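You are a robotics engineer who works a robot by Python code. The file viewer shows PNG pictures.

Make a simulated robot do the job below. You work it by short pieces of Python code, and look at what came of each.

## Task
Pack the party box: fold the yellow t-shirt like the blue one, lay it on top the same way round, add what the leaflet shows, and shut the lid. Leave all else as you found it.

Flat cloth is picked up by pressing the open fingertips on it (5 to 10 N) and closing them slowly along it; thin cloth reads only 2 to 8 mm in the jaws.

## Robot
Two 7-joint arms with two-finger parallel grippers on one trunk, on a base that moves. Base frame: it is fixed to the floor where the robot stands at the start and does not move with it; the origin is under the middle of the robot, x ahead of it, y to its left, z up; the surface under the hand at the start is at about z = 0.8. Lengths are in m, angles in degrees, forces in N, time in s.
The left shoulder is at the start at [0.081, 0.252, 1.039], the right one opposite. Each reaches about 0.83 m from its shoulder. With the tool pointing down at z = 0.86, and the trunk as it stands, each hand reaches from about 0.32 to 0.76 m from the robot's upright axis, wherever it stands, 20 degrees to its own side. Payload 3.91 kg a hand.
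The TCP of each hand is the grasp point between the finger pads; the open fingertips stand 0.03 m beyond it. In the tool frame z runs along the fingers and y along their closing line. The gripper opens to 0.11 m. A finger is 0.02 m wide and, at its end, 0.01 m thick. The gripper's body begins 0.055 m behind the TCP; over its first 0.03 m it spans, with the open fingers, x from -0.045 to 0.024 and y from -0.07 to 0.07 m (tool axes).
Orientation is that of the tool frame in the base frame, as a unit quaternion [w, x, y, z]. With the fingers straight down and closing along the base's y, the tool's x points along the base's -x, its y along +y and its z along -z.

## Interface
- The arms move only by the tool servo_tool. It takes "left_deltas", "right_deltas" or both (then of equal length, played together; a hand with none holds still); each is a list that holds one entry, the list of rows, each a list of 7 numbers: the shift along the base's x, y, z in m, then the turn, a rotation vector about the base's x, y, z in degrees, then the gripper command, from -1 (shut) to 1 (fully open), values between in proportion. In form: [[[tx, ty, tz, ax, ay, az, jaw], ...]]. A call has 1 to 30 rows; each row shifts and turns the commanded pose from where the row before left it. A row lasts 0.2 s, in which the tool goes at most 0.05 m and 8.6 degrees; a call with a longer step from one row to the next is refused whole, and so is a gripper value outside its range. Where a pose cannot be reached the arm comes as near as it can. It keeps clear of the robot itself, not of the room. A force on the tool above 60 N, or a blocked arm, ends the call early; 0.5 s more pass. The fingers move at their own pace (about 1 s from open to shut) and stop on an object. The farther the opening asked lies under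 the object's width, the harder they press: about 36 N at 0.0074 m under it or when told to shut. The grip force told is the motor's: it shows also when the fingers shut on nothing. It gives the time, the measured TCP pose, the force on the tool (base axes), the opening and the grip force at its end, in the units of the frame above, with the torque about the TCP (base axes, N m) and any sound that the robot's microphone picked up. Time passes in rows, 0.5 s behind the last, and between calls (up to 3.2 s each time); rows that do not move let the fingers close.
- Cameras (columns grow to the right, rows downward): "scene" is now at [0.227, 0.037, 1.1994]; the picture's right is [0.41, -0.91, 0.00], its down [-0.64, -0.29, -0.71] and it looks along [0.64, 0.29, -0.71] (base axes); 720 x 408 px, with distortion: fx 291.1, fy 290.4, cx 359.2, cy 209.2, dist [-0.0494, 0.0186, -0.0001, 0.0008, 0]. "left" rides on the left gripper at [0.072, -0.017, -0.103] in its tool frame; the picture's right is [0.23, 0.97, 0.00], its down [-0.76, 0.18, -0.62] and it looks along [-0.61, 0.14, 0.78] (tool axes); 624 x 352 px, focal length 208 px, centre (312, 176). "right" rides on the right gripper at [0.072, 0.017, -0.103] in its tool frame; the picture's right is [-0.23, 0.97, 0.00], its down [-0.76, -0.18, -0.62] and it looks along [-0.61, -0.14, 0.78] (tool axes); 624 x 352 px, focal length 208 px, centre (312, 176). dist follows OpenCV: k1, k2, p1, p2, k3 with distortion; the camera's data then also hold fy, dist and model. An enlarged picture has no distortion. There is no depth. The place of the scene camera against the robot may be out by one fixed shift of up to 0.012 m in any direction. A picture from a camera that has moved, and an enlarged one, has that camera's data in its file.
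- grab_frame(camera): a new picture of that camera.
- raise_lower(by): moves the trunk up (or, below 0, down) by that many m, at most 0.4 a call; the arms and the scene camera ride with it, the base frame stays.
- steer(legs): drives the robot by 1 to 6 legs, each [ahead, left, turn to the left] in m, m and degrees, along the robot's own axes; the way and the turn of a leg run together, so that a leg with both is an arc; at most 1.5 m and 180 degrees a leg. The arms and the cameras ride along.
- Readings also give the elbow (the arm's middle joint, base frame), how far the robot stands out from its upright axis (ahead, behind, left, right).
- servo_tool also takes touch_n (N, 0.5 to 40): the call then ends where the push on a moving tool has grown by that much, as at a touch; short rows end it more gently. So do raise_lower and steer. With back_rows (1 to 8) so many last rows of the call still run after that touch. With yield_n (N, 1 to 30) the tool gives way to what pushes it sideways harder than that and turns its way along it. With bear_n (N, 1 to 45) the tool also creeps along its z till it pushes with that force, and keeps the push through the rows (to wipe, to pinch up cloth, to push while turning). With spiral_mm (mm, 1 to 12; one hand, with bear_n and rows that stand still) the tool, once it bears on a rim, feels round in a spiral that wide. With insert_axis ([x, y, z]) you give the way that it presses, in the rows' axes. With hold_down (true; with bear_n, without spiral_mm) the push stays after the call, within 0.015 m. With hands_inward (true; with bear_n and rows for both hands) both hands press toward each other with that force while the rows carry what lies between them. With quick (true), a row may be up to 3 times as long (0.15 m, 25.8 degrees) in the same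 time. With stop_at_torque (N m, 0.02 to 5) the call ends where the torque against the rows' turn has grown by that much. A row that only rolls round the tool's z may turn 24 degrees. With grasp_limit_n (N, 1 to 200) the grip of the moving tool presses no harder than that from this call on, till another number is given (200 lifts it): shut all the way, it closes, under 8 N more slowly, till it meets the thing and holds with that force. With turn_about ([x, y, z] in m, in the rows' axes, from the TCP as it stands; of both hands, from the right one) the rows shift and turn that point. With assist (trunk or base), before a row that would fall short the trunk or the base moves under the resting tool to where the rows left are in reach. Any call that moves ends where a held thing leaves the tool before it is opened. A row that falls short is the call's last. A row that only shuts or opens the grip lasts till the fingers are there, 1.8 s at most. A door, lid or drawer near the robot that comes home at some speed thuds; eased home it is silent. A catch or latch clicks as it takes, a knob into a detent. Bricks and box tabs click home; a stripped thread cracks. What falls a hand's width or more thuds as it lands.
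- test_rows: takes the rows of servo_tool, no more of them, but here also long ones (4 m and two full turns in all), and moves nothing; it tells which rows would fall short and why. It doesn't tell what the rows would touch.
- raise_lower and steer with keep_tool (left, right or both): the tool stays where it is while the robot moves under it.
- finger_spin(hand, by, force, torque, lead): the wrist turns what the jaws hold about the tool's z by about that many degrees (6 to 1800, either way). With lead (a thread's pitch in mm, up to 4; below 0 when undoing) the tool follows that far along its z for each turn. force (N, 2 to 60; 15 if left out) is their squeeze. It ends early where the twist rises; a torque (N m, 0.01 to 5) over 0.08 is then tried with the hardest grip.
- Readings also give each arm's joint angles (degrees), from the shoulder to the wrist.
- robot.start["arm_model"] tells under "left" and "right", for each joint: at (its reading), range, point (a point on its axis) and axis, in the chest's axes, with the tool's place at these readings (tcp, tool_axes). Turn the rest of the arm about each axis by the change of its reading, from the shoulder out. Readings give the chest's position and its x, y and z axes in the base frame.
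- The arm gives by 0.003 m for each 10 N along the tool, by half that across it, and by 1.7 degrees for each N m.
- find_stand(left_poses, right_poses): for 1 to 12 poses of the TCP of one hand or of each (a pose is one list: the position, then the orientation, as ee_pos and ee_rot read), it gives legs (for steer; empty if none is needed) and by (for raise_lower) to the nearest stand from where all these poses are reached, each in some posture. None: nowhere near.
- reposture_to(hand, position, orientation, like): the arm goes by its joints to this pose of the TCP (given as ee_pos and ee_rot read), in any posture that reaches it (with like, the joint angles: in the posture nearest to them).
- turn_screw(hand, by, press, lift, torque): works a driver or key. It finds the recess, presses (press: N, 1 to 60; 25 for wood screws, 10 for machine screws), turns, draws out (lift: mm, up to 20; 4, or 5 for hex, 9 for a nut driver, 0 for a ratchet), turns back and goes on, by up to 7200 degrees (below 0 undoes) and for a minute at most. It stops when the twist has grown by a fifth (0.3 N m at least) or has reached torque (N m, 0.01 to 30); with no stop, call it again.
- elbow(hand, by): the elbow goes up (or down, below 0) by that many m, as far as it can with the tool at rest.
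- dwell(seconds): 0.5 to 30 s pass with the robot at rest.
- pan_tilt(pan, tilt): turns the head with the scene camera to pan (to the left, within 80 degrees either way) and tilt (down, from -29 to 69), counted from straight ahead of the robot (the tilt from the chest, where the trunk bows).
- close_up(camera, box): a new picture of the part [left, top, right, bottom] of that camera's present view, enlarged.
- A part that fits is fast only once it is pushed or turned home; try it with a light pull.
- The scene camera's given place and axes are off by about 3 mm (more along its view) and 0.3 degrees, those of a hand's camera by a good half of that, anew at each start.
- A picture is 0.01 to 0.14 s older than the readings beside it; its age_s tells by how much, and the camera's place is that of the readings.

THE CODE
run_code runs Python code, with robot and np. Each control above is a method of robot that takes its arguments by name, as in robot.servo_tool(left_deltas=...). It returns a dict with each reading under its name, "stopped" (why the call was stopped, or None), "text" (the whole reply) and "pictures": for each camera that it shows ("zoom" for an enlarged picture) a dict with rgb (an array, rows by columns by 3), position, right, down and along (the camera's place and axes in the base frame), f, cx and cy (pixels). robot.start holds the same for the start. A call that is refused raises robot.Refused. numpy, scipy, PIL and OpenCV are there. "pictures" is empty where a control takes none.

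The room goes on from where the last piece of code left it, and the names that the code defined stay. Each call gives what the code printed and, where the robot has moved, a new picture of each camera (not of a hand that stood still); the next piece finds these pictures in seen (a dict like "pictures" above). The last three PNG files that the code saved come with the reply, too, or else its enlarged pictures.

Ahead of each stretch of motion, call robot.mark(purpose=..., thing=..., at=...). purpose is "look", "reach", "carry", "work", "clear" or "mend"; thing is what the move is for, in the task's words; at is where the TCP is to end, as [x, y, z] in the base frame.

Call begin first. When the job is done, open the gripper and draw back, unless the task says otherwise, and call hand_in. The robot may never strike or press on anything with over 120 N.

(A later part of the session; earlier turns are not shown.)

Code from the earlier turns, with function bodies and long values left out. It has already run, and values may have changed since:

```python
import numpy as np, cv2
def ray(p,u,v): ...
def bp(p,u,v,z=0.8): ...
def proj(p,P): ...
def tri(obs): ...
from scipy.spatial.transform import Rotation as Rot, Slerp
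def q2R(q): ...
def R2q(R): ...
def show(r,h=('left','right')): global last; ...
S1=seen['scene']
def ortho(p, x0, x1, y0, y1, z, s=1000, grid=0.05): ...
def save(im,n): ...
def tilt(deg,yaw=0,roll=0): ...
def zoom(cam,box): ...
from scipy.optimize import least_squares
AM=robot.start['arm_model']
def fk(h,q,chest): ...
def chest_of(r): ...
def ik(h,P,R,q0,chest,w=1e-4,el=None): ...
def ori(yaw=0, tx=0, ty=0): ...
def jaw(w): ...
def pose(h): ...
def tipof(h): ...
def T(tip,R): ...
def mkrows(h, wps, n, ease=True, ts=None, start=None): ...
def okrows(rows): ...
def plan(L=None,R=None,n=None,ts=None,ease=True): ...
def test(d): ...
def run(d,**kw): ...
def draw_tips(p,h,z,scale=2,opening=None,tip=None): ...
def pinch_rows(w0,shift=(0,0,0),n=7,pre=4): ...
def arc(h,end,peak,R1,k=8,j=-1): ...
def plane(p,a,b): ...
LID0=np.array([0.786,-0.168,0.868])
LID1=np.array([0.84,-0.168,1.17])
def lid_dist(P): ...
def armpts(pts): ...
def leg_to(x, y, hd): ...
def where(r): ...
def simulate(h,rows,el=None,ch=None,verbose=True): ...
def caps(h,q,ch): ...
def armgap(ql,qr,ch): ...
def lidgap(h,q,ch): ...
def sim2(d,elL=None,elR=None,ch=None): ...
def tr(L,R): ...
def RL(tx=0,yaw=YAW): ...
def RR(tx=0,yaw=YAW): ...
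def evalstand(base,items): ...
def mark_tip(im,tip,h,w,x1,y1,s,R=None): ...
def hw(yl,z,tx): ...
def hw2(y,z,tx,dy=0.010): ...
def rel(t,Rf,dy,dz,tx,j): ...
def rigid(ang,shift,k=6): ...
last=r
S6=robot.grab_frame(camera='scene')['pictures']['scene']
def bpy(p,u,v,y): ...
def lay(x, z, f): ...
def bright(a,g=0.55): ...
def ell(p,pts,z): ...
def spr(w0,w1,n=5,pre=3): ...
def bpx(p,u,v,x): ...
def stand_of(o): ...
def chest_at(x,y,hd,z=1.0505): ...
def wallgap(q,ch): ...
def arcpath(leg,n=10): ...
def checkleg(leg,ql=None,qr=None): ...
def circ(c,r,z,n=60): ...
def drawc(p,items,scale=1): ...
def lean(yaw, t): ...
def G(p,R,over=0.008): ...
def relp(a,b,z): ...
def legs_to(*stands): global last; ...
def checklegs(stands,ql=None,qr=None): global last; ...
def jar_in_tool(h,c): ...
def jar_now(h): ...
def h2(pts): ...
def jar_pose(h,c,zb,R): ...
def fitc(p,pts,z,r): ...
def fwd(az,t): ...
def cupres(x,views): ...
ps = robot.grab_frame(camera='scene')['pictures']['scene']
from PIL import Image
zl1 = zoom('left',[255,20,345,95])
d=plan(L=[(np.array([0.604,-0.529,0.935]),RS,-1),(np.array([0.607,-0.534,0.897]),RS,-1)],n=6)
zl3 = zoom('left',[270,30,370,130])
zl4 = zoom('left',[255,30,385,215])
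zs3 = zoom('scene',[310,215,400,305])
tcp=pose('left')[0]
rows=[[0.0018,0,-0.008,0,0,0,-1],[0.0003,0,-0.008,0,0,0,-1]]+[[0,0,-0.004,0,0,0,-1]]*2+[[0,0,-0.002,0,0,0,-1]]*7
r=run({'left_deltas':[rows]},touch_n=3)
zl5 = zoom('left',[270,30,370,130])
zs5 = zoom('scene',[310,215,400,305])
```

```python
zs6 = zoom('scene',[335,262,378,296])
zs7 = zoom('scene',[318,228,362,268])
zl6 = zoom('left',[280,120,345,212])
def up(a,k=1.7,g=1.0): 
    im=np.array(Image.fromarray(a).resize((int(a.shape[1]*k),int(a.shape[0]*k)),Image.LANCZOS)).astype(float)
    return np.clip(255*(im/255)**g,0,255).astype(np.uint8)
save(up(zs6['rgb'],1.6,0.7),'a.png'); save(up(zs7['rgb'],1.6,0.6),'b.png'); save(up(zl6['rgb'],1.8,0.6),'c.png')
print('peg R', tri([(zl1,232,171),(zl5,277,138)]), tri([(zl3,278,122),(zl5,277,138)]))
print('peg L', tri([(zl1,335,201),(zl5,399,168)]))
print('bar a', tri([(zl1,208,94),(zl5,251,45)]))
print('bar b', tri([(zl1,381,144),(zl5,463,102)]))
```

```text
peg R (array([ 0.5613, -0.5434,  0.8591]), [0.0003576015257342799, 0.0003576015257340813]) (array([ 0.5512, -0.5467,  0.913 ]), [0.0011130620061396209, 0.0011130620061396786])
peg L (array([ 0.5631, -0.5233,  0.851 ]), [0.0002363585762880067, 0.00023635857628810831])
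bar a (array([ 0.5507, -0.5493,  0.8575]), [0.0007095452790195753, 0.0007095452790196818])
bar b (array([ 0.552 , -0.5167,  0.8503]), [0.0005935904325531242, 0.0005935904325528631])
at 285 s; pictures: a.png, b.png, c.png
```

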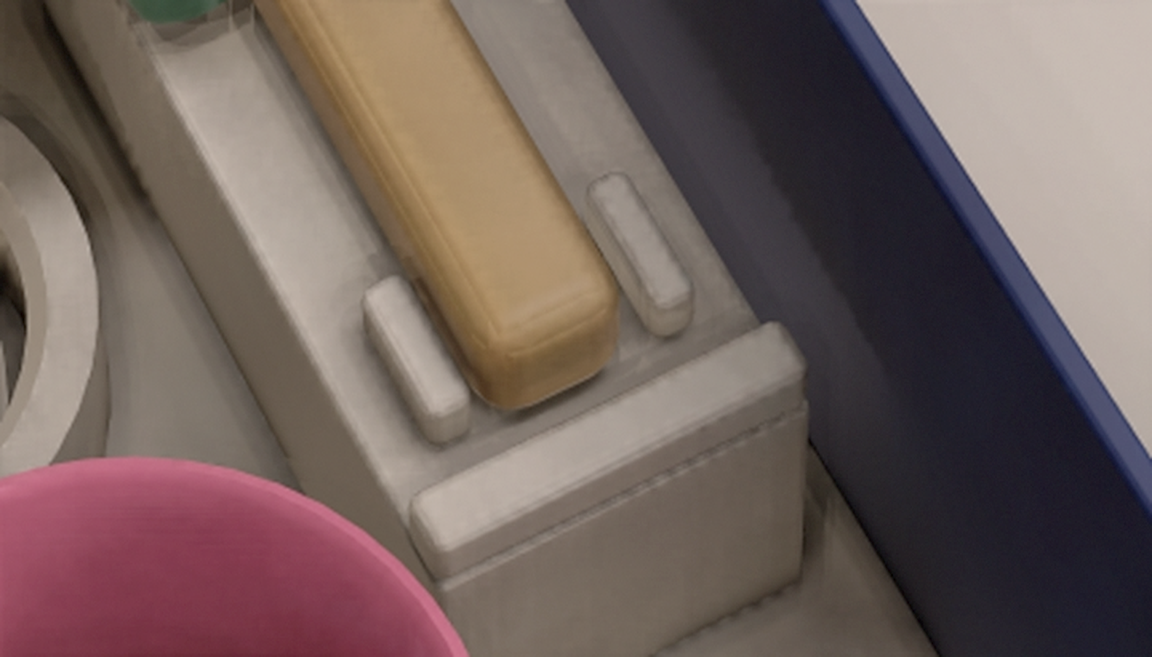

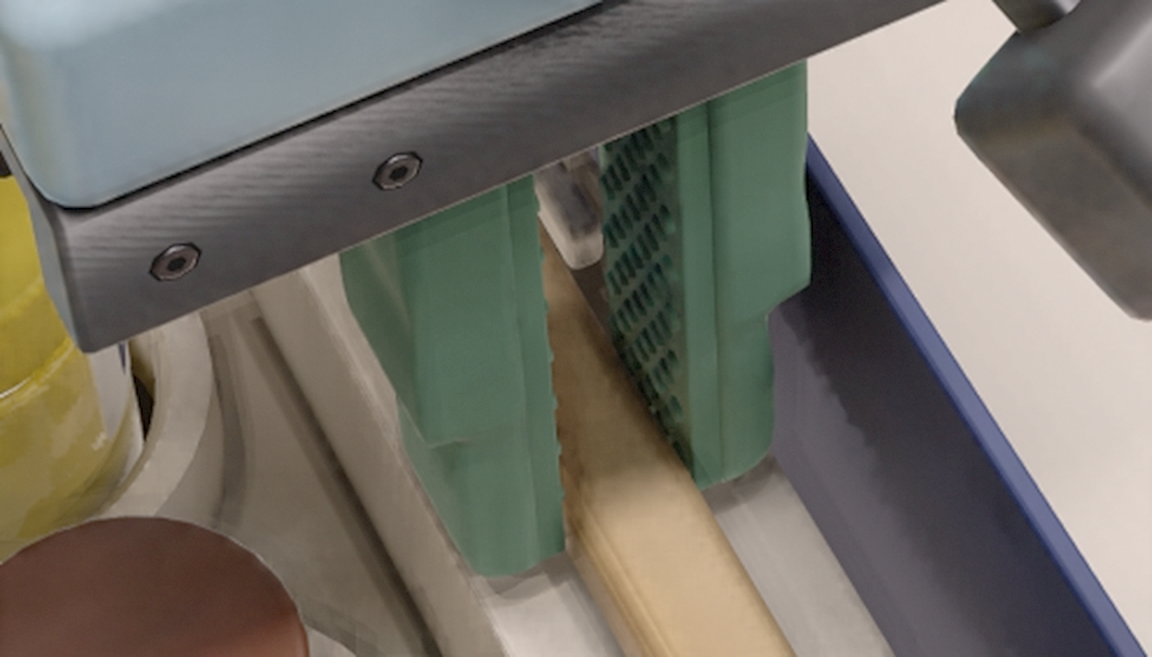

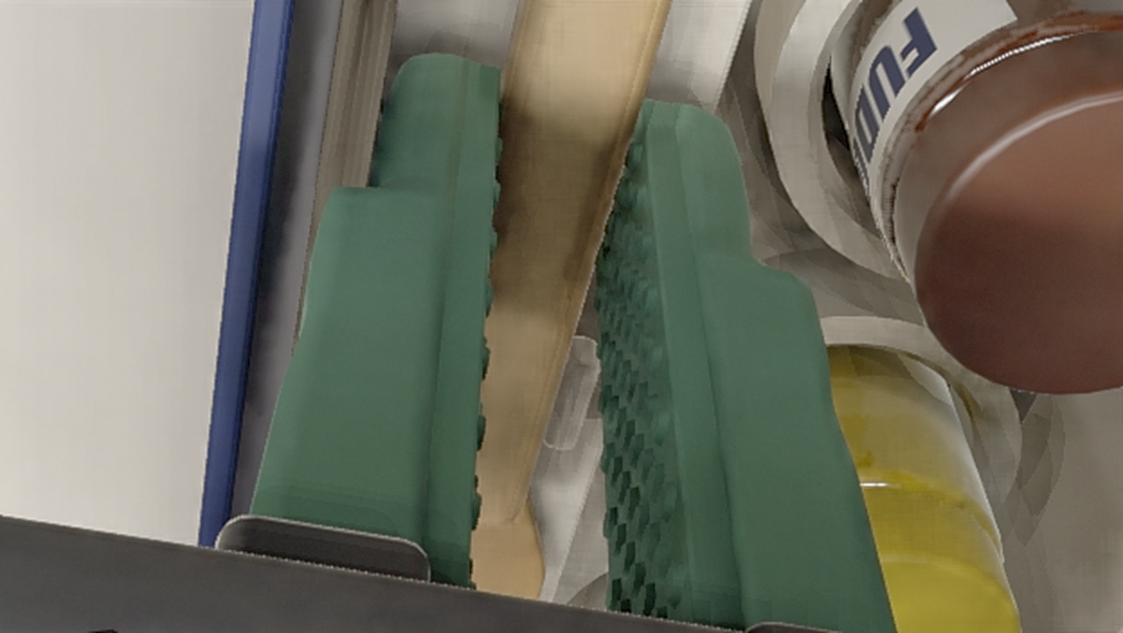

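```python
robot.mark(purpose='clear',thing='spoon',at=[0.608,-0.528,0.975])
j=jaw(0.0205)
rows=[[0,0,0,0,0,0,j]]*2+[[0,0,0.006,0,0,0,j],[0,0,0.018,0,0,0,j],[0,0,0.03,0,0,0,j],[-0.001,0.002,0.03,0,0,0,j],[-0.001,0.003,0.018,0,0,0,j]]
print(j, test({'left_deltas':[rows]}))
r=run({'left_deltas':[rows]})
zl8 = zoom('left',[255,20,385,215])
zs8 = zoom('scene',[300,205,400,305])
save(up(zl8['rgb'],1.6,0.8),'a.png'); save(up(zs8['rgb'],1.6,0.8),'b.png')
```

```text
7 rows: every row is in reach
-0.6272727272727272 True
t 287.4 stopped None
left [0.6077, -0.5286, 0.9744] [0.001, 0.011, 1.0, 0.003] F [0.6, -0.4, 0.5] open 0.02 0.1 J [123.4, 17.4, -84.0, 96.1, 94.5, -97.0, 106.7] el [0.6739, -0.228, 1.1229]
  > left joints allow a turn about the tool's z of: [270.0, -60.0]
at 287 s; pictures: scene, left, a.png, b.png
```

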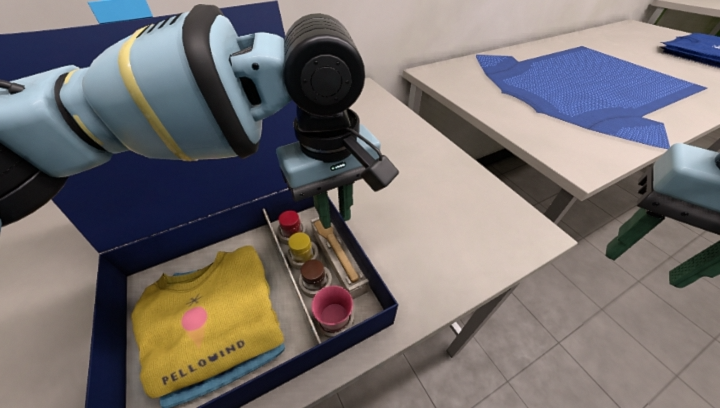

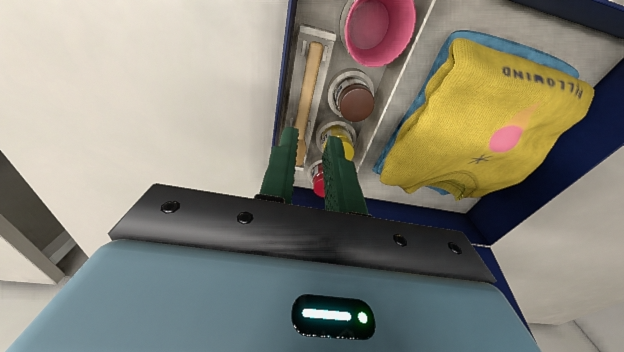

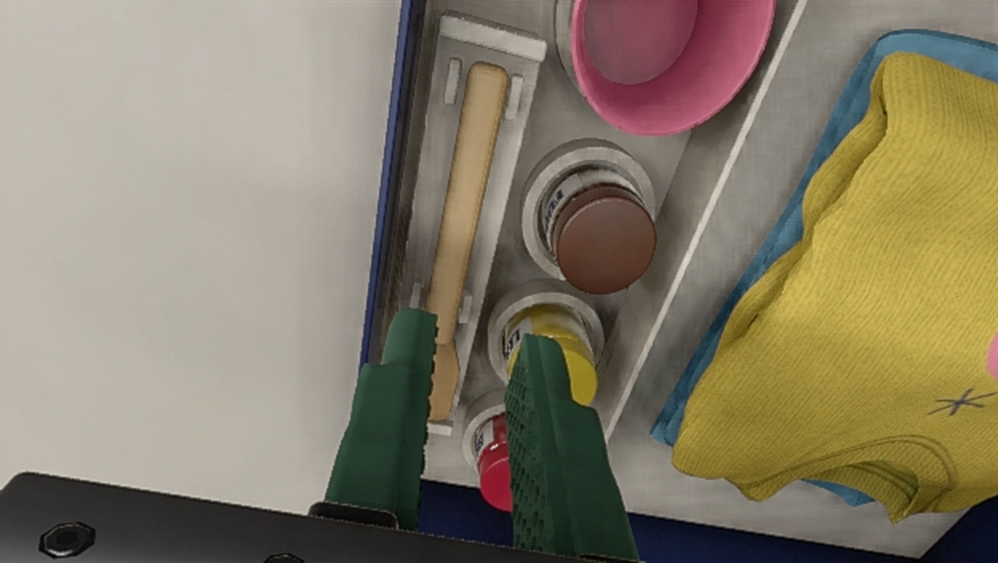

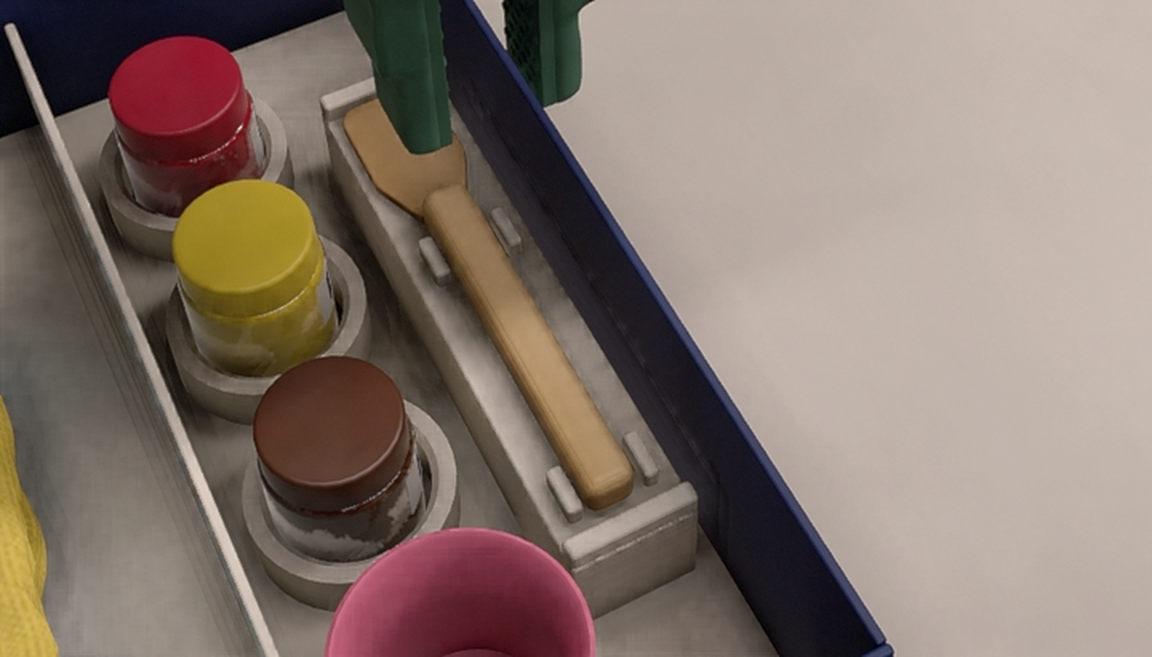

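```python
zt=zoom('scene',[70,0,190,68])
zc=zoom('scene',[220,0,340,68])
zh=zoom('scene',[60,215,180,283])
save(zt['rgb'],'a.png'); save(up(zc['rgb'],1,0.7),'b.png'); save(up(zh['rgb'],1,0.6),'c.png')
```

```text
at 287 s; pictures: a.png, b.png, c.png
```

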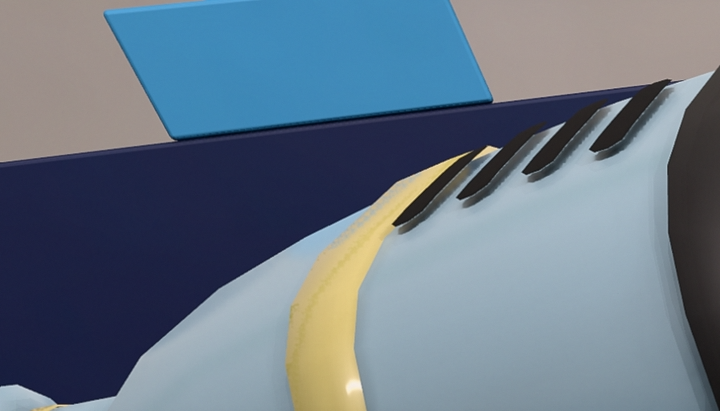

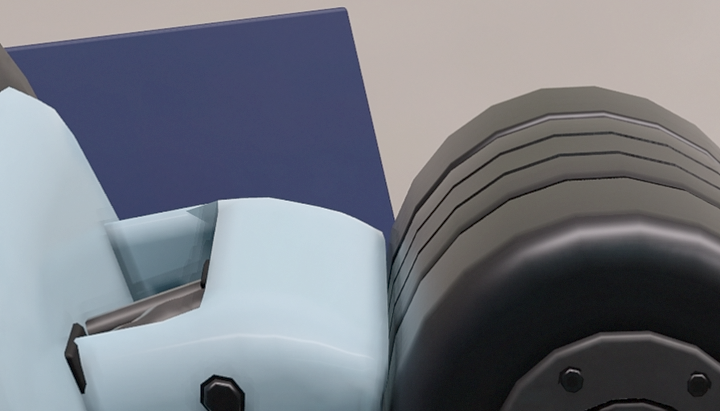

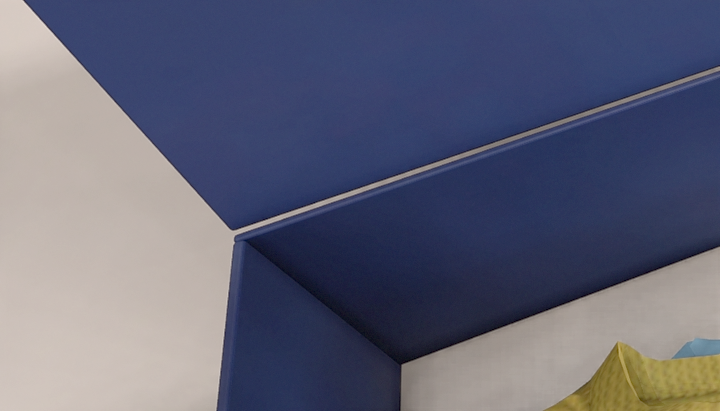

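```python
names=['S0','S1','S2','S','S4','S5','S6','ps']
for n in names: print(n, globals()[n]['position'], np.round(globals()[n]['along'],2))
ims=[globals()[n]['rgb'] for n in names]
save(np.vstack([np.hstack(ims[0:2]),np.hstack(ims[2:4])]),'a.png')
save(np.vstack([np.hstack(ims[4:6]),np.hstack(ims[6:8])]),'b.png')
print(AM['left']['range'],AM['right']['range'])
```

```text
S0 [0.227  0.037  1.1994] [ 0.64  0.29 -0.71]
S1 [ 0.2378 -0.0245  1.2113] [ 0.76 -0.2  -0.62]
S2 [0.4059 0.0947 1.2   ] [ 0.71  0.01 -0.71]
S [ 0.5143 -0.007   1.2641] [ 0.59 -0.32 -0.74]
S4 [0.4696 0.0931 1.3848] [ 0.7  -0.1  -0.71]
S5 [ 0.3257 -0.3003  1.3585] [ 0.44  0.   -0.9 ]
S6 [ 0.3454 -0.3003  1.3801] [ 0.67  0.   -0.74]
ps [ 0.3572 -0.4247  1.2627] [ 0.59 -0.32 -0.74]
[[-66.0, 170.0], [-23.0, 147.0], [-147.0, 147.0], [2.0, 144.0], [-164.0, 164.0], [-115.0, 115.0], [-172.0, 172.0]] [[-66.0, 170.0], [-23.0, 147.0], [-147.0, 147.0], [2.0, 144.0], [-164.0, 164.0], [-115.0, 115.0], [-172.0, 172.0]]
at 287 s; pictures: a.png, b.png
```

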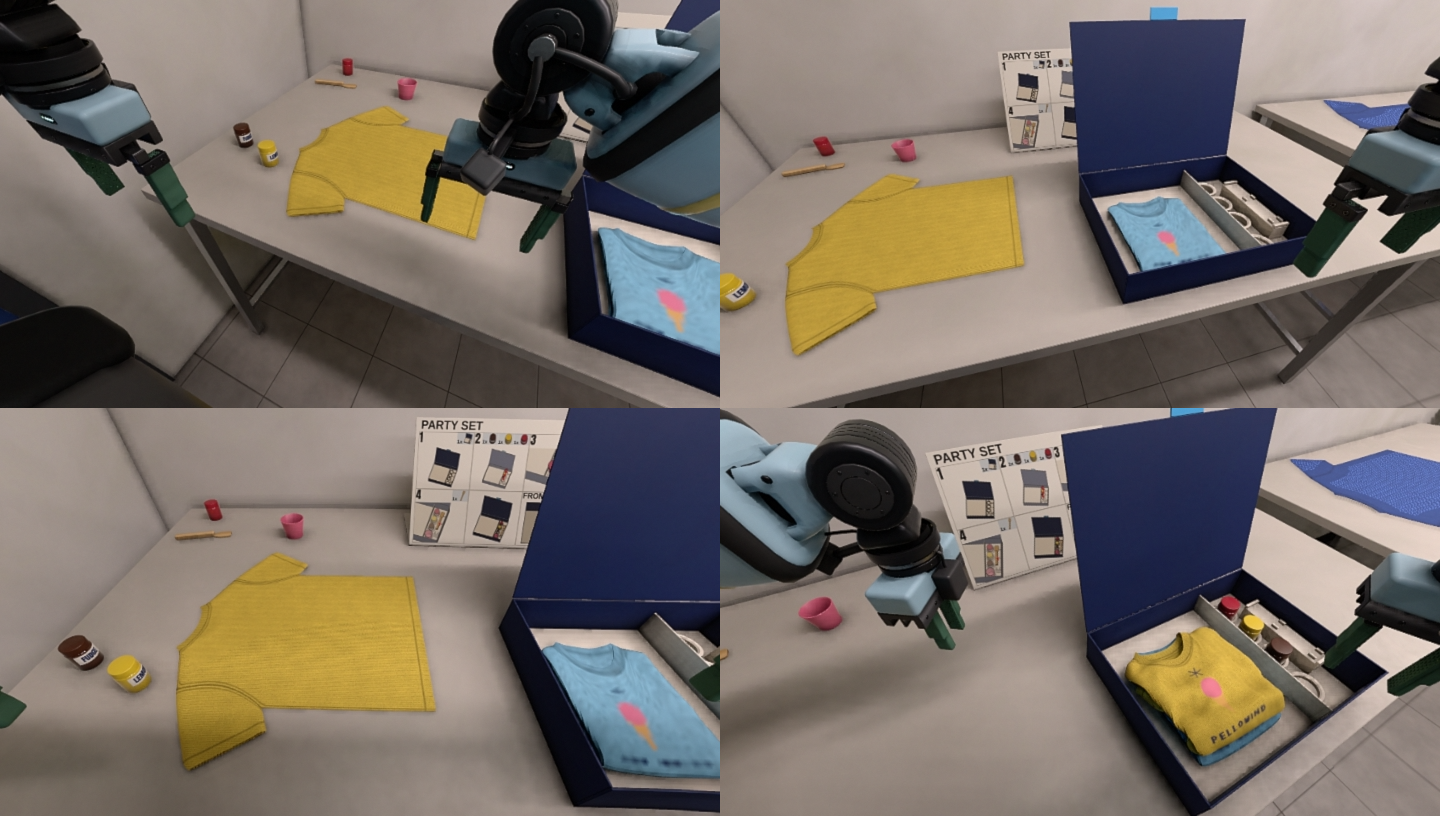

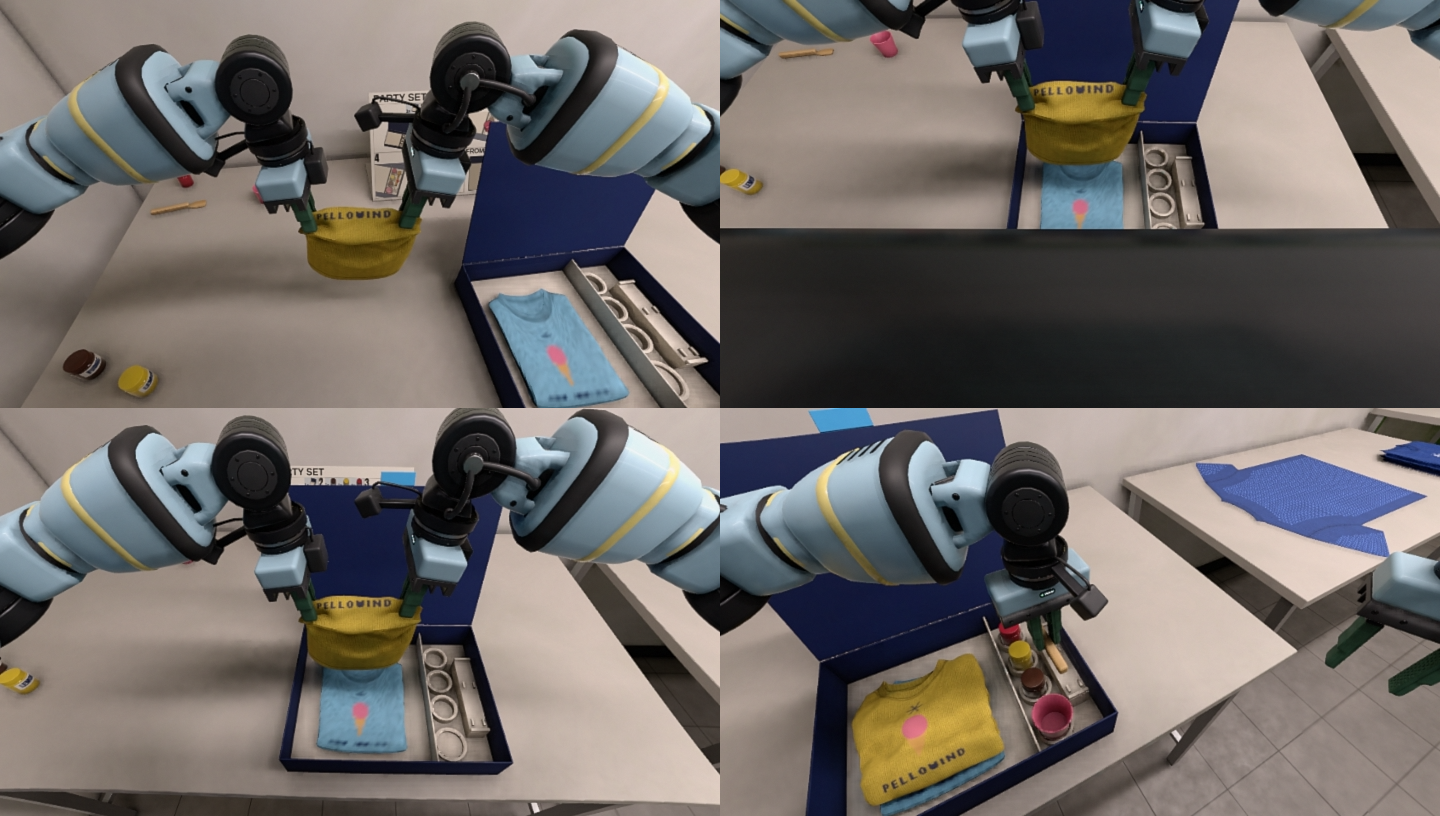

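```python
def crop(p,u,v,r=16,k=9,g=0.7):
    a=np.pad(p['rgb'],((40,40),(40,40),(0,0)))[v-r+40:v+r+40,u-r+40:u+r+40]
    im=cv2.resize(a,None,fx=k,fy=k,interpolation=cv2.INTER_CUBIC); im=np.clip(255*(im/255.)**g,0,255).astype(np.uint8)
    ov=im.copy()
    for i in range(0,2*r+1,4):
        cv2.line(ov,(i*k,0),(i*k,2*r*k),(255,255,255),1);cv2.line(ov,(0,i*k),(2*r*k,i*k),(255,255,255),1)
    im=cv2.addWeighted(im,0.85,ov,0.15,0)
    for i in range(0,2*r,8):
        cv2.putText(im,str(u-r+i),(i*k+2,12),0,0.4,(255,255,0),1);cv2.putText(im,str(v-r+i),(2,i*k+24 if i==0 else i*k+12),0,0.4,(0,255,0),1)
    return im
A=[crop(S1,u,v) for u,v in ((432,14),(456,14),(352,22),(524,20))]
B=[crop(S1,u,v) for u,v in ((360,174),(508,156),(408,280))]+[crop(S6,384,72)]
C=[crop(S6,412,72),crop(ps,96,14),crop(ps,100,252),crop(ps,396,304)]
save(np.vstack([np.hstack(A),np.hstack(B),np.hstack(C)]),'a.png')
```

```text
at 287 s; pictures: a.png
```

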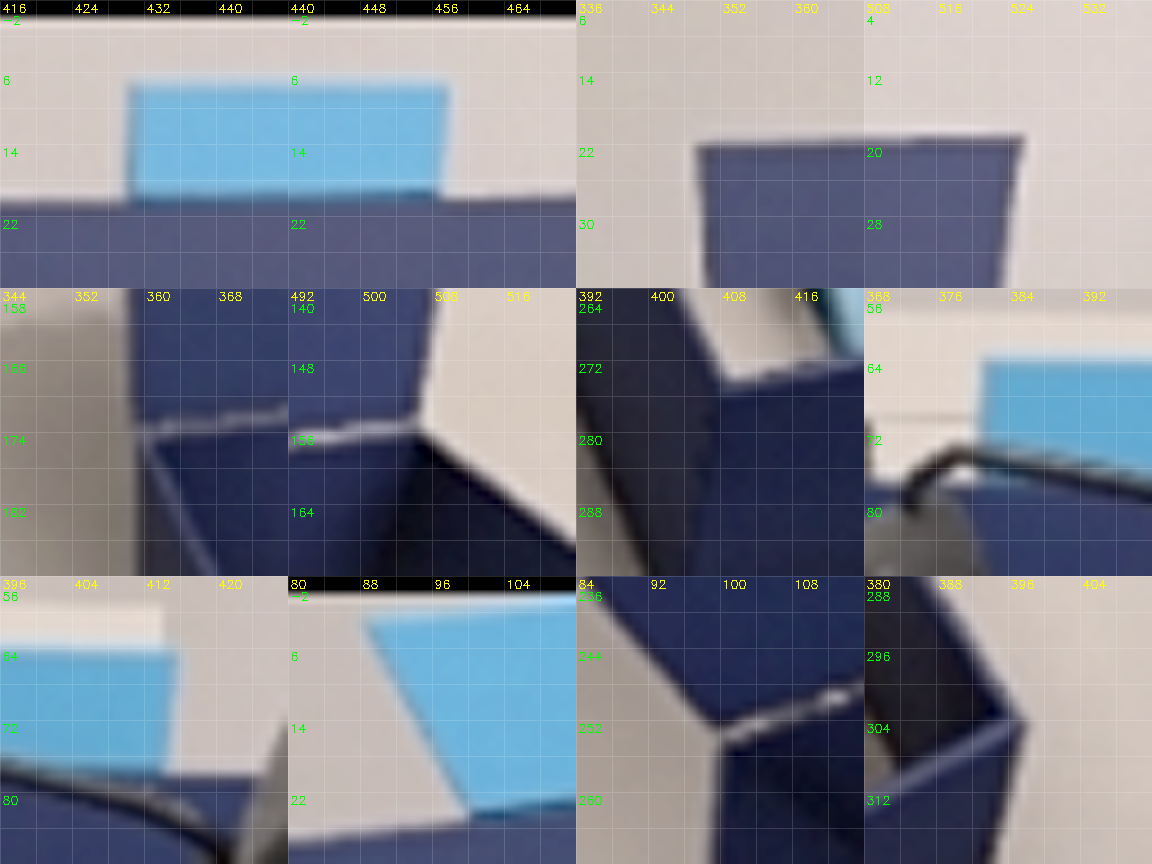

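```python
h=0.5
def tt(n,obs):
    X,e=tri([(p,u-h,v-h) for p,u,v in obs]); print(n,X.round(4),np.round(e,4)); return X
TL=tt('tab TL',[(S1,430.3,7.6),(S6,381.1,63.9),(zt,104,12)])
TR=tt('tab TR',[(S1,458,7.6),(S6,415.7,64.3)])
BL=tt('tab BL',[(S1,430.3,20.1),(zt,175,140)])
BR=tt('tab BR',[(S1,457.1,20.1),(S6,414.3,78.3),(zt,493,102)])
LR=tt('lid TR',[(S1,525.9,19.1),(zc,346,8)])
HL=tt('hinge L',[(S1,359.3,173.6),(zh,233,233)])
for z in (0.862,0.866,0.87):
    print(z,'hingeL',bp(zh,233,233,z).round(4),'hingeR',bp(S1,506.1,154.8,z).round(4),'FL',bp(S1,406.9,275.1,z).round(4),'FR',bp(ps,397.6,303.7,z).round(4))
print('lid TL', bp(S1,348.8,21.6,LR[2]))
# box corners by the left hand camera
pl=robot.grab_frame(camera='left')['pictures']['left']
save(up(pl['rgb'],2,0.7),'a.png')
```

```text
tab TL [ 0.8678 -0.3373  1.179 ] [0.0008 0.0014 0.0012]
tab TR [ 0.862  -0.3953  1.1801] [0.0002 0.0002]
tab BL [ 0.8629 -0.3385  1.1584] [0.0006 0.0006]
tab BR [ 0.8598 -0.3969  1.1579] [0.0006 0.0016 0.0013]
lid TR [ 0.8577 -0.5632  1.1584] [0.0008 0.0008]
hinge L [ 0.7901 -0.1721  0.8676] [0.0009 0.0009]
0.862 hingeL [ 0.7947 -0.1693  0.862 ] hingeR [ 0.7927 -0.5691  0.862 ] FL [ 0.4936 -0.1679  0.862 ] FR [ 0.4859 -0.5585  0.862 ]
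0.866 hingeL [ 0.7903 -0.1719  0.866 ] hingeR [ 0.7863 -0.5628  0.866 ] FL [ 0.4907 -0.1663  0.866 ] FR [ 0.4846 -0.5572  0.866 ]
0.87 hingeL [ 0.7859 -0.1745  0.87  ] hingeR [ 0.78   -0.5566  0.87  ] FL [ 0.4878 -0.1646  0.87  ] FR [ 0.4833 -0.5558  0.87  ]
lid TL [ 0.8647 -0.1721  1.1584]
at 287 s; pictures: a.png
```

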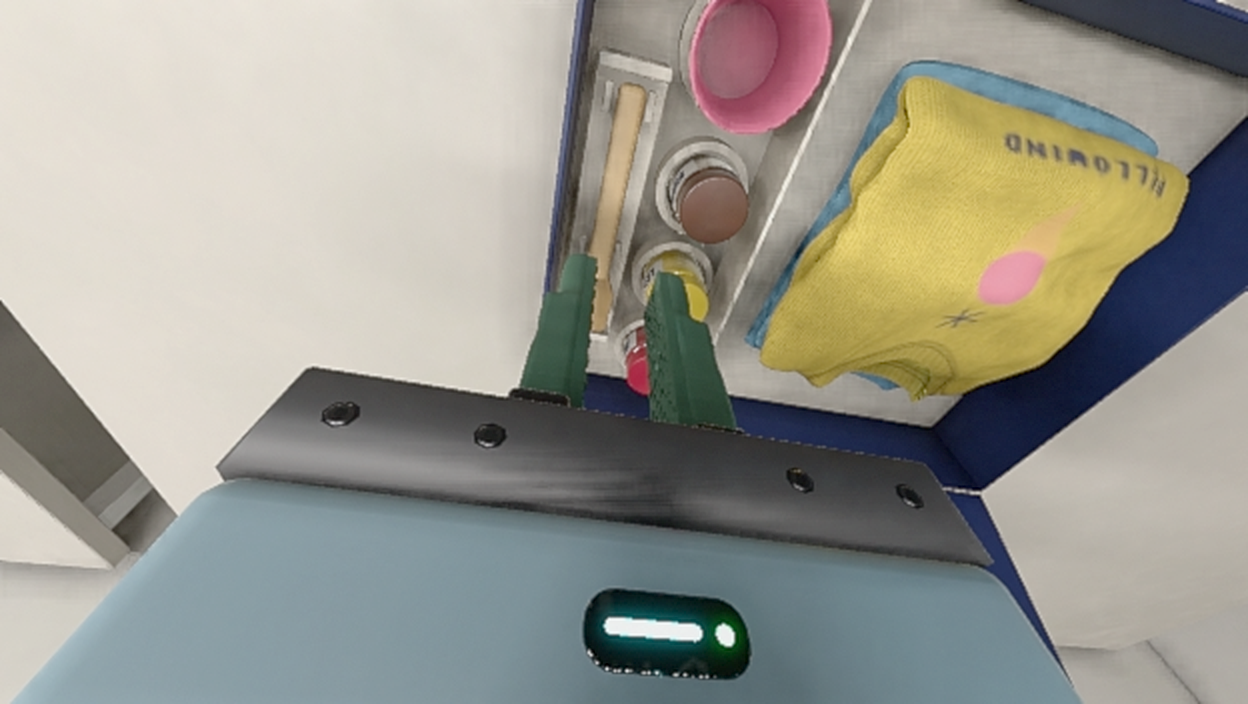

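```python
HG=np.array([0.7865,-0.3675,0.8676]); bb=np.radians(1.1)
AH=np.array([np.sin(bb),np.cos(bb),0]); E0=np.array([-np.cos(bb),np.sin(bb),0]); ZZ=np.array([0,0,1.])
def U(t): t=np.radians(t); return E0*np.cos(t)+ZZ*np.sin(t)
def N(t): t=np.radians(t); return -E0*np.sin(t)+ZZ*np.cos(t)
def RL(phi,psi,s):
    z=-U(phi)*np.cos(np.radians(psi))-AH*np.sin(np.radians(psi)); y=s*N(phi); x=np.cross(y,z)
    return Rot.from_matrix(np.stack([x,y,z],1))
def arcpose(t,d0,d1,psi0,psi1,s,rt=0.309):
    f=1-t/104.5; phi=t+d0+(d1-d0)*f; psi=psi0+(psi1-psi0)*f
    R=RL(phi,psi,s); tip=HG+U(t)*rt
    return T(tip,R),R
for psi in (30,45,60):
  for d0,d1 in ((-25,25),(0,0),(-25,35)):
    for s in (1,-1):
        P=[[*map(float,arcpose(t,d0,d1,psi,psi,s)[0]),*map(float,R2q(arcpose(t,d0,d1,psi,psi,s)[1]))] for t in np.linspace(104.5,-3,8)]
        r=robot.find_stand(left_poses=P)
        print(psi,d0,d1,s,r.get('legs'),r.get('by'),'' if r.get('legs') is not None else r['text'][:100])
```

```text
30 -25 25 1 [[-0.075, 0.15, 0.0], [0.0, 0.0, -15.0]] 0.1 
30 -25 25 -1 [[-0.075, 0.15, 0.0], [0.0, 0.0, -15.0]] 0.1 
30 0 0 1 [[-0.075, 0.225, 0.0], [0.0, 0.0, -30.0]] 0.1 
30 0 0 -1 [[-0.075, 0.225, 0.0], [0.0, 0.0, -30.0]] 0.1 
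30 -25 35 1 [[-0.075, 0.15, 0.0], [0.0, 0.0, -15.0]] 0.1 
30 -25 35 -1 [[-0.075, 0.15, 0.0], [0.0, 0.0, -15.0]] 0.1 
45 -25 25 1 [[-0.075, 0.225, 0.0], [0.0, 0.0, -15.0]] 0.1 
45 -25 25 -1 [[-0.075, 0.225, 0.0], [0.0, 0.0, -15.0]] 0.1 
45 0 0 1 [[0.0, 0.3, 0.0], [0.0, 0.0, -15.0]] 0.1 
45 0 0 -1 [[0.225, -0.225, 0.0], [0.0, 0.0, -15.0]] 0.1 
45 -25 35 1 [[-0.075, 0.225, 0.0], [0.0, 0.0, -15.0]] 0.1 
45 -25 35 -1 [[-0.075, 0.225, 0.0], [0.0, 0.0, -15.0]] 0.1 
60 -25 25 1 [[0.225, -0.225, 0.0]] 0.0 
60 -25 25 -1 [[0.0, 0.225, 0.0]] 0.1 
60 0 0 1 [[0.0, 0.225, 0.0]] 0.1 
60 0 0 -1 [[0.0, 0.225, 0.0]] 0.1 
60 -25 35 1 [[0.0, 0.225, 0.0]] 0.1 
60 -25 35 -1 [[0.0, 0.225, 0.0]] 0.1
at 287 s; pictures: scene
```

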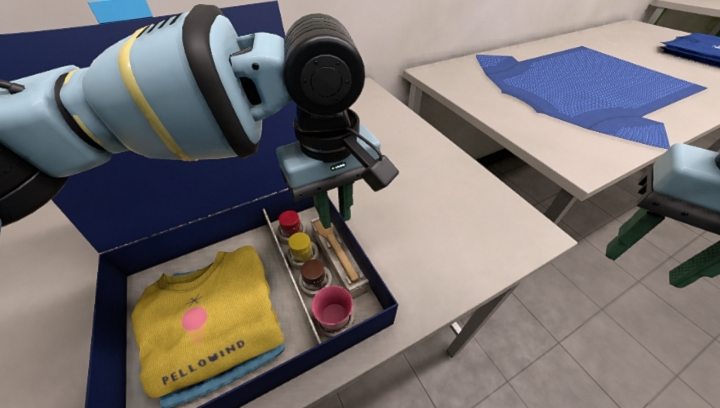

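```python
import time, itertools
def lid_d(P,t,L=0.30):
    P=np.atleast_2d(P)-HG; r=np.clip(P@U(t),0,L); a=np.clip(P@AH,-0.197,0.197)
    return np.linalg.norm(P-r[:,None]*U(t)-a[:,None]*AH,axis=1)
def torso_d(P,ch):
    Q=(np.atleast_2d(P)-ch[0])@ch[1]
    return np.linalg.norm(Q-np.clip(Q,[-0.05,-0.08,-0.4],[0.03,0.08,0.05]),axis=1)-0.10
RG=np.array(AM['left']['range'])
def ikm(P,R,q0,ch,w=0.002):
    Rm=R.as_matrix(); q0=np.clip(q0,RG[:,0]+1e-3,RG[:,1]-1e-3)
    def f(q):
        p,Tm,pp=fk('left',q,ch); m=np.minimum(q-RG[:,0],RG[:,1]-q)
        return [*(p-P),*(0.2*Rot.from_matrix(Tm@Rm.T).as_rotvec()),*(w*np.radians(q-q0)),*(0.006*np.radians(np.maximum(0,30-m)))]
    s=least_squares(f,q0,bounds=(RG[:,0],RG[:,1]),x_scale=30,max_nfev=25,xtol=1e-4,ftol=1e-4)
    p,Tm,pp=fk('left',s.x,ch)
    return s.x,np.linalg.norm(p-P)+0.2*np.linalg.norm(Rot.from_matrix(Tm@Rm.T).as_rotvec())
def evalarc(st,cz,d0,d1,p0,p1,s,seed,ths=np.linspace(104.5,0,6)):
    ch=chest_at(*st,cz);q=np.array(seed,float);Q=[];E=[];Gl=[];Gt=[]
    for i,t in enumerate(ths):
        P,R=arcpose(t,d0,d1,p0,p1,s); q,e=ikm(P,R,q,ch,w=0.0005 if i==0 else 0.002); Q.append(q);E.append(e)
        if e>0.01: return None
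        a,ra=caps('left',q,ch); Gl.append((lid_d(a[:14],t)-ra[:14]).min()); Gt.append((torso_d(a[5:],ch)-ra[5:]).min())
    Q=np.array(Q); m=np.minimum(Q-RG[:,0],RG[:,1]-Q).min(0)
    return dict(Q=Q,m=m,lid=min(Gl),tor=min(Gt),jump=np.abs(np.diff(Q,axis=0)).max(),e=max(E))
print(chest_at(0.1718,-0.3201,-29,1.1118)[0],chest_of(last)[0], fk('left',np.array(last['left_joint angles']),chest_of(last))[2][1])
t0=time.time(); res=[]
q_now=np.array(last['left_joint angles'])
for st in ((0.22,-0.12,-29),(0.26,-0.05,-29),(0.2,-0.1,-45),(0.23,-0.02,-45)):
  for cz in (1.112,1.21):
    for psi in (35,50):
      for s,j7 in ((1,20),(-1,-100),(-1,160)):
        sd=q_now.copy(); sd[6]=j7
        o=evalarc(st,cz,-25,25,psi,psi,s,sd)
        if o: 
            res.append((st,cz,psi,s,o)); print(st,cz,psi,s,j7,'m',o['m'].round(0),'lid %.3f tor %.3f jump %.0f'%(o['lid'],o['tor'],o['jump']),o['Q'][0].round(0),o['Q'][-1].round(0))
print(time.time()-t0)
```

```text
[ 0.2142 -0.3436  1.1118] [ 0.2167 -0.3475  1.1118] [ 0.3535 -0.1352  1.1019]
(0.22, -0.12, -29) 1.112 50 1 20 m [ 31.  19.  29.   1.  69.   2. 106.] lid 0.014 tor -0.044 jump 45 [125.  29. -63.  71.  95. -70. -23.] [  95.   -1. -118.  132.  -16. -113.   30.]
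(0.22, -0.12, -29) 1.21 35 1 20 m [ 47.  11.  28.  13.  72.   3. 105.] lid 0.056 tor -0.001 jump 48 [115.  23. -75.  63.  92. -72. -25.] [  74.   -4. -119.  111.  -16. -112.   32.]
(0.22, -0.12, -29) 1.21 50 1 20 m [ 63.  33.  35.   6.  70.  17. 140.] lid 0.030 tor 0.014 jump 32 [107.  30. -69.  72.  94. -60. -28.] [  65.   10. -112.  117.  -36.  -91.   23.]
(0.22, -0.12, -29) 1.21 50 -1 160 m [51. 21. 58.  6. 54. 14.  3.] lid 0.014 tor -0.050 jump 50 [119.  32. -89.  72. 110. -49. 149.] [  1.   2. -54. 117. -53. -39. 150.]
(0.26, -0.05, -29) 1.112 50 1 20 m [ 34.   9.  34.  16.  73.   6. 111.] lid 0.014 tor -0.045 jump 44 [127.  20. -67.  69.  91. -67. -17.] [  93.  -12. -113.  118.  -12. -109.   29.]
(0.26, -0.05, -29) 1.21 35 1 20 m [ 47.   2.  32.  27.  73.   7. 113.] lid 0.057 tor 0.002 jump 47 [117.  13. -78.  58.  91. -70. -20.] [  70.  -15. -115.   96.  -14. -108.   30.]
(0.26, -0.05, -29) 1.21 50 1 20 m [ 60.  19.  37.  19.  74.  16. 132.] lid 0.038 tor 0.013 jump 30 [110.  21. -73.  69.  90. -56. -21.] [  63.   -3. -110.  103.  -32.  -90.   22.]
(0.2, -0.1, -45) 1.112 35 1 20 m [20.  0. 17.  4. 71.  2. 81.] lid 0.068 tor -0.035 jump 29 [134.  44. -72.  74.  93. -85. -17.] [ 134.  -23. -130.  130.   51. -113.   91.]
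(0.2, -0.1, -45) 1.21 35 1 20 m [40.  7.  7.  6. 73.  0. 91.] lid 0.088 tor 0.028 jump 30 [116.  47. -76.  78.  91. -73. -18.] [ 103.  -16. -140.  115.   29. -115.   81.]
(0.2, -0.1, -45) 1.21 50 1 20 m [ 64.  45.  44.   0.  71.   8. 131.] lid 0.023 tor 0.029 jump 34 [106.  54. -68.  85.  93. -59. -21.] [  56.   22. -101.  120.  -42.  -95.   20.]
(0.2, -0.1, -45) 1.21 50 -1 160 m [50. 23. 57.  0. 61.  6.  0.] lid 0.001 tor -0.049 jump 62 [120.  55. -90.  85. 103. -50. 157.] [ -5.  -0. -42. 121. -60. -39. 155.]
(0.23, -0.02, -45) 1.112 35 1 20 m [23.  0. 23. 21. 75.  4. 98.] lid 0.070 tor -0.003 jump 28 [133.  32. -71.  65.  89. -84. -14.] [ 128.  -23. -124.  113.   45. -111.   74.]
(0.23, -0.02, -45) 1.112 50 1 20 m [ 28.  12.  23.  11.  81.   0. 102.] lid 0.040 tor 0.001 jump 25 [120.  38. -56.  78.  83. -74. -13.] [ 116.  -11. -124.  122.   14. -115.   61.]
(0.23, -0.02, -45) 1.21 35 1 20 m [ 42.  11.  24.  22.  77.   2. 102.] lid 0.085 tor 0.062 jump 31 [115.  34. -76.  69.  87. -72. -14.] [  89.  -12. -123.   99.   11. -113.   54.]
(0.23, -0.02, -45) 1.21 50 1 20 m [ 60.  27.  34.  14.  76.  12. 121.] lid 0.037 tor 0.063 jump 30 [109.  42. -73.  79.  88. -57. -15.] [  74.    4. -113.  107.  -23. -101.   34.]
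(0.23, -0.02, -45) 1.21 50 -1 160 m [70. 17. 89. 14. 84.  9.  6.] lid 0.011 tor -0.034 jump 39 [100.  39. -58.  79.  80. -64. 164.] [ 10.  -6. -51. 107. -64. -49. 163.]
4.171938419342041
at 287 s; pictures: none, as the robot has not moved
```

```python
t0=time.time(); res=[]
sd=np.array([110,30,-72,72,90,-60,-20.])
for x,y,hd in itertools.product((0.18,0.22,0.26),(-0.12,-0.06,0.0,0.06),(-29,-37,-45)):
  for p0,p1,d0,d1 in ((40,45,-20,20),(35,45,-25,15),(40,45,-20,30),(40,45,-15,0)):
    o=evalarc((x,y,hd),1.21,d0,d1,p0,p1,1,sd,np.linspace(104.5,-3,6))
    if o: res.append((min(o['m'].min(),o['lid']*400,o['tor']*400),(x,y,hd),(p0,p1,d0,d1),o))
res.sort(key=lambda a:-a[0])
for sc,st,pp,o in res[:16]: print(round(sc,1),st,pp,'m',o['m'].round(0),'lid %.3f tor %.3f jump %.0f'%(o['lid'],o['tor'],o['jump']),o['Q'][0].round(0),o['Q'][-1].round(0))
print(time.time()-t0)
```

```text
18.5 (0.22, 0.0, -37) (40, 45, -20, 30) m [ 55.  18.  35.  28.  71.  20. 125.] lid 0.061 tor 0.076 jump 41 [115.  15. -72.  43.  93. -69. -29.] [  74.   -5. -112.   96.  -16.  -93.   35.]
18.2 (0.18, 0.0, -45) (40, 45, -20, 30) m [ 56.  27.  30.  23.  71.  18. 121.] lid 0.070 tor 0.110 jump 41 [114.  27. -72.  46.  93. -71. -30.] [  83.    4. -117.  102.   -9.  -97.   45.]
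17.0 (0.22, 0.06, -45) (40, 45, -20, 30) m [ 55.  17.  36.  35.  72.  22. 124.] lid 0.068 tor 0.124 jump 41 [115.  17. -73.  39.  92. -69. -27.] [  78.   -6. -111.   87.   -9.  -92.   40.]
17.0 (0.18, -0.06, -37) (40, 45, -20, 30) m [ 56.  28.  29.  17.  69.  19. 124.] lid 0.064 tor 0.072 jump 42 [114.  23. -71.  47.  95. -72. -33.] [  79.    5. -118.  108.  -17.  -96.   40.]
15.5 (0.22, 0.06, -45) (40, 45, -20, 20) m [ 55.  15.  35.  35.  72.  18. 126.] lid 0.056 tor 0.121 jump 42 [115.  17. -73.  39.  92. -69. -27.] [  74.   -8. -112.   83.  -19.  -95.   33.]
15.4 (0.18, -0.06, -29) (35, 45, -25, 15) m [ 50.  22.  31.  15.  61.  16. 124.] lid 0.052 tor 0.062 jump 64 [120.  -0. -81.  17. 103. -72. -48.] [  70.    0. -116.   98.  -33.  -92.   25.]
15.0 (0.22, 0.0, -37) (40, 45, -20, 20) m [ 55.  17.  35.  28.  71.  15. 128.] lid 0.049 tor 0.072 jump 42 [115.  15. -72.  43.  93. -69. -29.] [  69.   -5. -112.   91.  -27.  -95.   27.]
14.8 (0.22, -0.06, -29) (40, 45, -20, 30) m [ 56.  20.  33.  21.  69.  18. 128.] lid 0.056 tor 0.037 jump 42 [114.  12. -71.  45.  95. -71. -32.] [  71.   -2. -114.  104.  -22.  -93.   31.]
14.6 (0.22, 0.06, -45) (35, 45, -25, 15) m [ 53.  15.  33.  36.  76.  15. 126.] lid 0.051 tor 0.120 jump 42 [117.  15. -76.  38.  88. -70. -26.] [  73.   -8. -113.   80.  -22.  -96.   30.]
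14.1 (0.18, 0.0, -45) (40, 45, -20, 20) m [ 56.  26.  32.  22.  71.  14. 125.] lid 0.052 tor 0.107 jump 42 [114.  27. -72.  46.  93. -71. -30.] [  76.    3. -115.   97.  -21. -100.   35.]
14.0 (0.22, -0.06, -37) (40, 45, -20, 30) m [ 56.  21.  29.  15.  70.  14. 113.] lid 0.055 tor 0.042 jump 35 [113.  28. -73.  62.  94. -70. -22.] [  76.    1. -118.  107.  -17. -101.   39.]
13.8 (0.22, 0.0, -45) (40, 45, -20, 30) m [ 56.  21.  29.  22.  73.  14. 111.] lid 0.066 tor 0.083 jump 33 [114.  31. -73.  61.  91. -69. -19.] [  81.   -2. -118.  100.   -8. -101.   46.]
12.9 (0.18, -0.06, -37) (40, 45, -20, 20) m [ 56.  29.  33.  16.  69.  13. 131.] lid 0.046 tor 0.068 jump 44 [114.  23. -71.  47.  95. -72. -33.] [  71.    6. -114.  104.  -29.  -97.   28.]
12.7 (0.22, -0.06, -29) (40, 45, -20, 20) m [ 56.  19.  34.  21.  69.  13. 132.] lid 0.046 tor 0.032 jump 43 [114.  12. -71.  45.  95. -71. -32.] [  65.   -2. -113.   99.  -34.  -93.   22.]
12.4 (0.26, 0.0, -37) (40, 45, -20, 30) m [ 54.  12.  35.  28.  73.  16. 119.] lid 0.053 tor 0.047 jump 36 [114.  19. -74.  58.  91. -68. -18.] [  70.   -9. -112.   94.  -18.  -97.   34.]
12.2 (0.26, 0.06, -45) (40, 45, -20, 30) m [ 54.  12.  36.  35.  75.  19. 119.] lid 0.063 tor 0.098 jump 32 [115.  22. -75.  54.  89. -67. -16.] [  76.  -11. -111.   85.  -10.  -95.   39.]
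17.17347288131714
at 287 s; pictures: none, as the robot has not moved
```

```python
ST=(0.21,-0.02,-41)
o=evalarc(ST,1.21,-20,30,40,45,1,sd,np.linspace(104.5,-3,12)); print(o['m'].round(0),o['lid'],o['tor']); print(o['Q'].round(0))
print(LID0,LID1)
ch2=chest_at(0.1718,-0.3201,-29,1.212)
qs={}
for hnd in ('left','right'):
    p,R=pose(hnd); qs[hnd],e,_,pp=ik(hnd,p+[0,0,0.1],R,np.array(last[hnd+'_joint angles']),ch2); print(hnd,qs[hnd].round(0),e,pp[3])
leg=leg_to(*ST); print(leg)
for b in arcpath(leg)[::2]:
    ch=chest_at(*b,1.212); print(np.round(b,3),'lid %.3f %.3f wall %.3f'%(lidgap('left',qs['left'],ch),lidgap('right',qs['right'],ch),wallgap(qs['left'],ch)),fk('left',qs['left'],ch)[0].round(3),fk('right',qs['right'],ch)[0].round(3))
```

```text
[ 55.  21.  29.  21.  71.  14. 111.] 0.057849278414620536 0.07540519880742164
[[ 114.   27.  -73.   56.   93.  -70.  -24.]
 [ 114.   31.  -75.   75.   86.  -67.  -10.]
 [ 115.   33.  -76.   89.   77.  -67.    2.]
 [ 115.   33.  -78.  101.   68.  -69.   14.]
 [ 115.   30.  -81.  110.   59.  -73.   24.]
 [ 113.   26.  -84.  117.   49.  -79.   33.]
 [ 111.   20.  -90.  122.   39.  -85.   40.]
 [ 114.   13. -101.  123.   32.  -88.   50.]
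 [ 115.    4. -112.  122.   27.  -91.   60.]
 [ 108.   -2. -118.  118.   19.  -97.   61.]
 [  93.   -2. -118.  111.    4. -101.   51.]
 [  76.    1. -113.  102.  -16.  -98.   38.]]
[ 0.786 -0.168  0.868] [ 0.84  -0.168  1.17 ]
left [114.  16. -88.  89.  95. -94. 101.] 1.033510564996096e-06 [ 0.6433 -0.2242  1.2402]
right [115.  69. -78. 123. -78. 104. -89.] 8.480404680508407e-07 [ 0.0665 -0.8923  1.2299]
[-0.1410964216615293, 0.26822812137427626, -12.0]
[  0.172  -0.32  -29.   ] lid 0.144 0.463 wall 0.834 [ 0.608 -0.529  1.074] [ 0.344 -0.785  1.119]
[  0.174  -0.26  -31.4  ] lid 0.138 0.459 wall 0.780 [ 0.601 -0.486  1.074] [ 0.327 -0.732  1.119]
[  0.18   -0.199 -33.8  ] lid 0.132 0.459 wall 0.726 [ 0.596 -0.443  1.074] [ 0.312 -0.677  1.119]
[  0.187  -0.139 -36.2  ] lid 0.133 0.463 wall 0.674 [ 0.594 -0.401  1.074] [ 0.3   -0.622  1.119]
[  0.197  -0.079 -38.6  ] lid 0.140 0.471 wall 0.622 [ 0.592 -0.358  1.074] [ 0.29  -0.567  1.119]
[  0.21  -0.02 -41.  ] lid 0.147 0.478 wall 0.570 [ 0.593 -0.315  1.074] [ 0.282 -0.511  1.119]
at 287 s; pictures: none, as the robot has not moved
```

```python
robot.mark(purpose='reach',thing='lid',at=[0.593,-0.315,1.074])
r=robot.raise_lower(by=0.1); show(r)
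if not r['stopped']:
    r=robot.steer(legs=[leg_to(*ST)]); show(r)
print(r['robot x, y, heading'],r['chest position'],r['head pan, tilt'])
S7=robot.grab_frame(camera='scene')['pictures']['scene']
save(up(S7['rgb'],2,0.85),'a.png')
```

```text
t 289.2 stopped None
left [0.6078, -0.5277, 1.0716] [0.001, 0.011, 1.0, 0.002] F [-0.2, 0.1, 1.0] open 0.02 0.0 J [96.4, 12.3, -65.8, 89.0, 77.6, -111.2, 99.6] el [0.6359, -0.2388, 1.1554]
right [0.3449, -0.7864, 1.1185] [-0.003, 0.531, 0.848, 0.0] F [-0.4, -0.5, 0.4] open 0.05 0.0 J [89.2, 63.9, -48.6, 123.1, -83.1, 115.0, -87.0] el [0.088, -0.8926, 1.1748]
t 292.5 stopped None
left [0.5904, -0.3202, 1.0742] [0.003, 0.117, 0.993, 0.001] F [0.4, 0.7, 0.1] open 0.02 0.0 J [96.6, 12.3, -65.8, 89.1, 77.6, -111.3, 99.7] el [0.6776, -0.0442, 1.161]
right [0.2785, -0.5158, 1.12] [0.0, 0.617, 0.787, -0.001] F [0.1, 0.5, -0.1] open 0.05 0.1 J [89.3, 63.9, -48.5, 123.2, -83.0, 115.1, -86.9] el [0.0067, -0.5687, 1.1772]
[0.2076, -0.0297, -40.8] [0.2216, -0.0391, 1.2176] [0.0, 48.0]
at 292 s; pictures: scene, right, left, a.png
```

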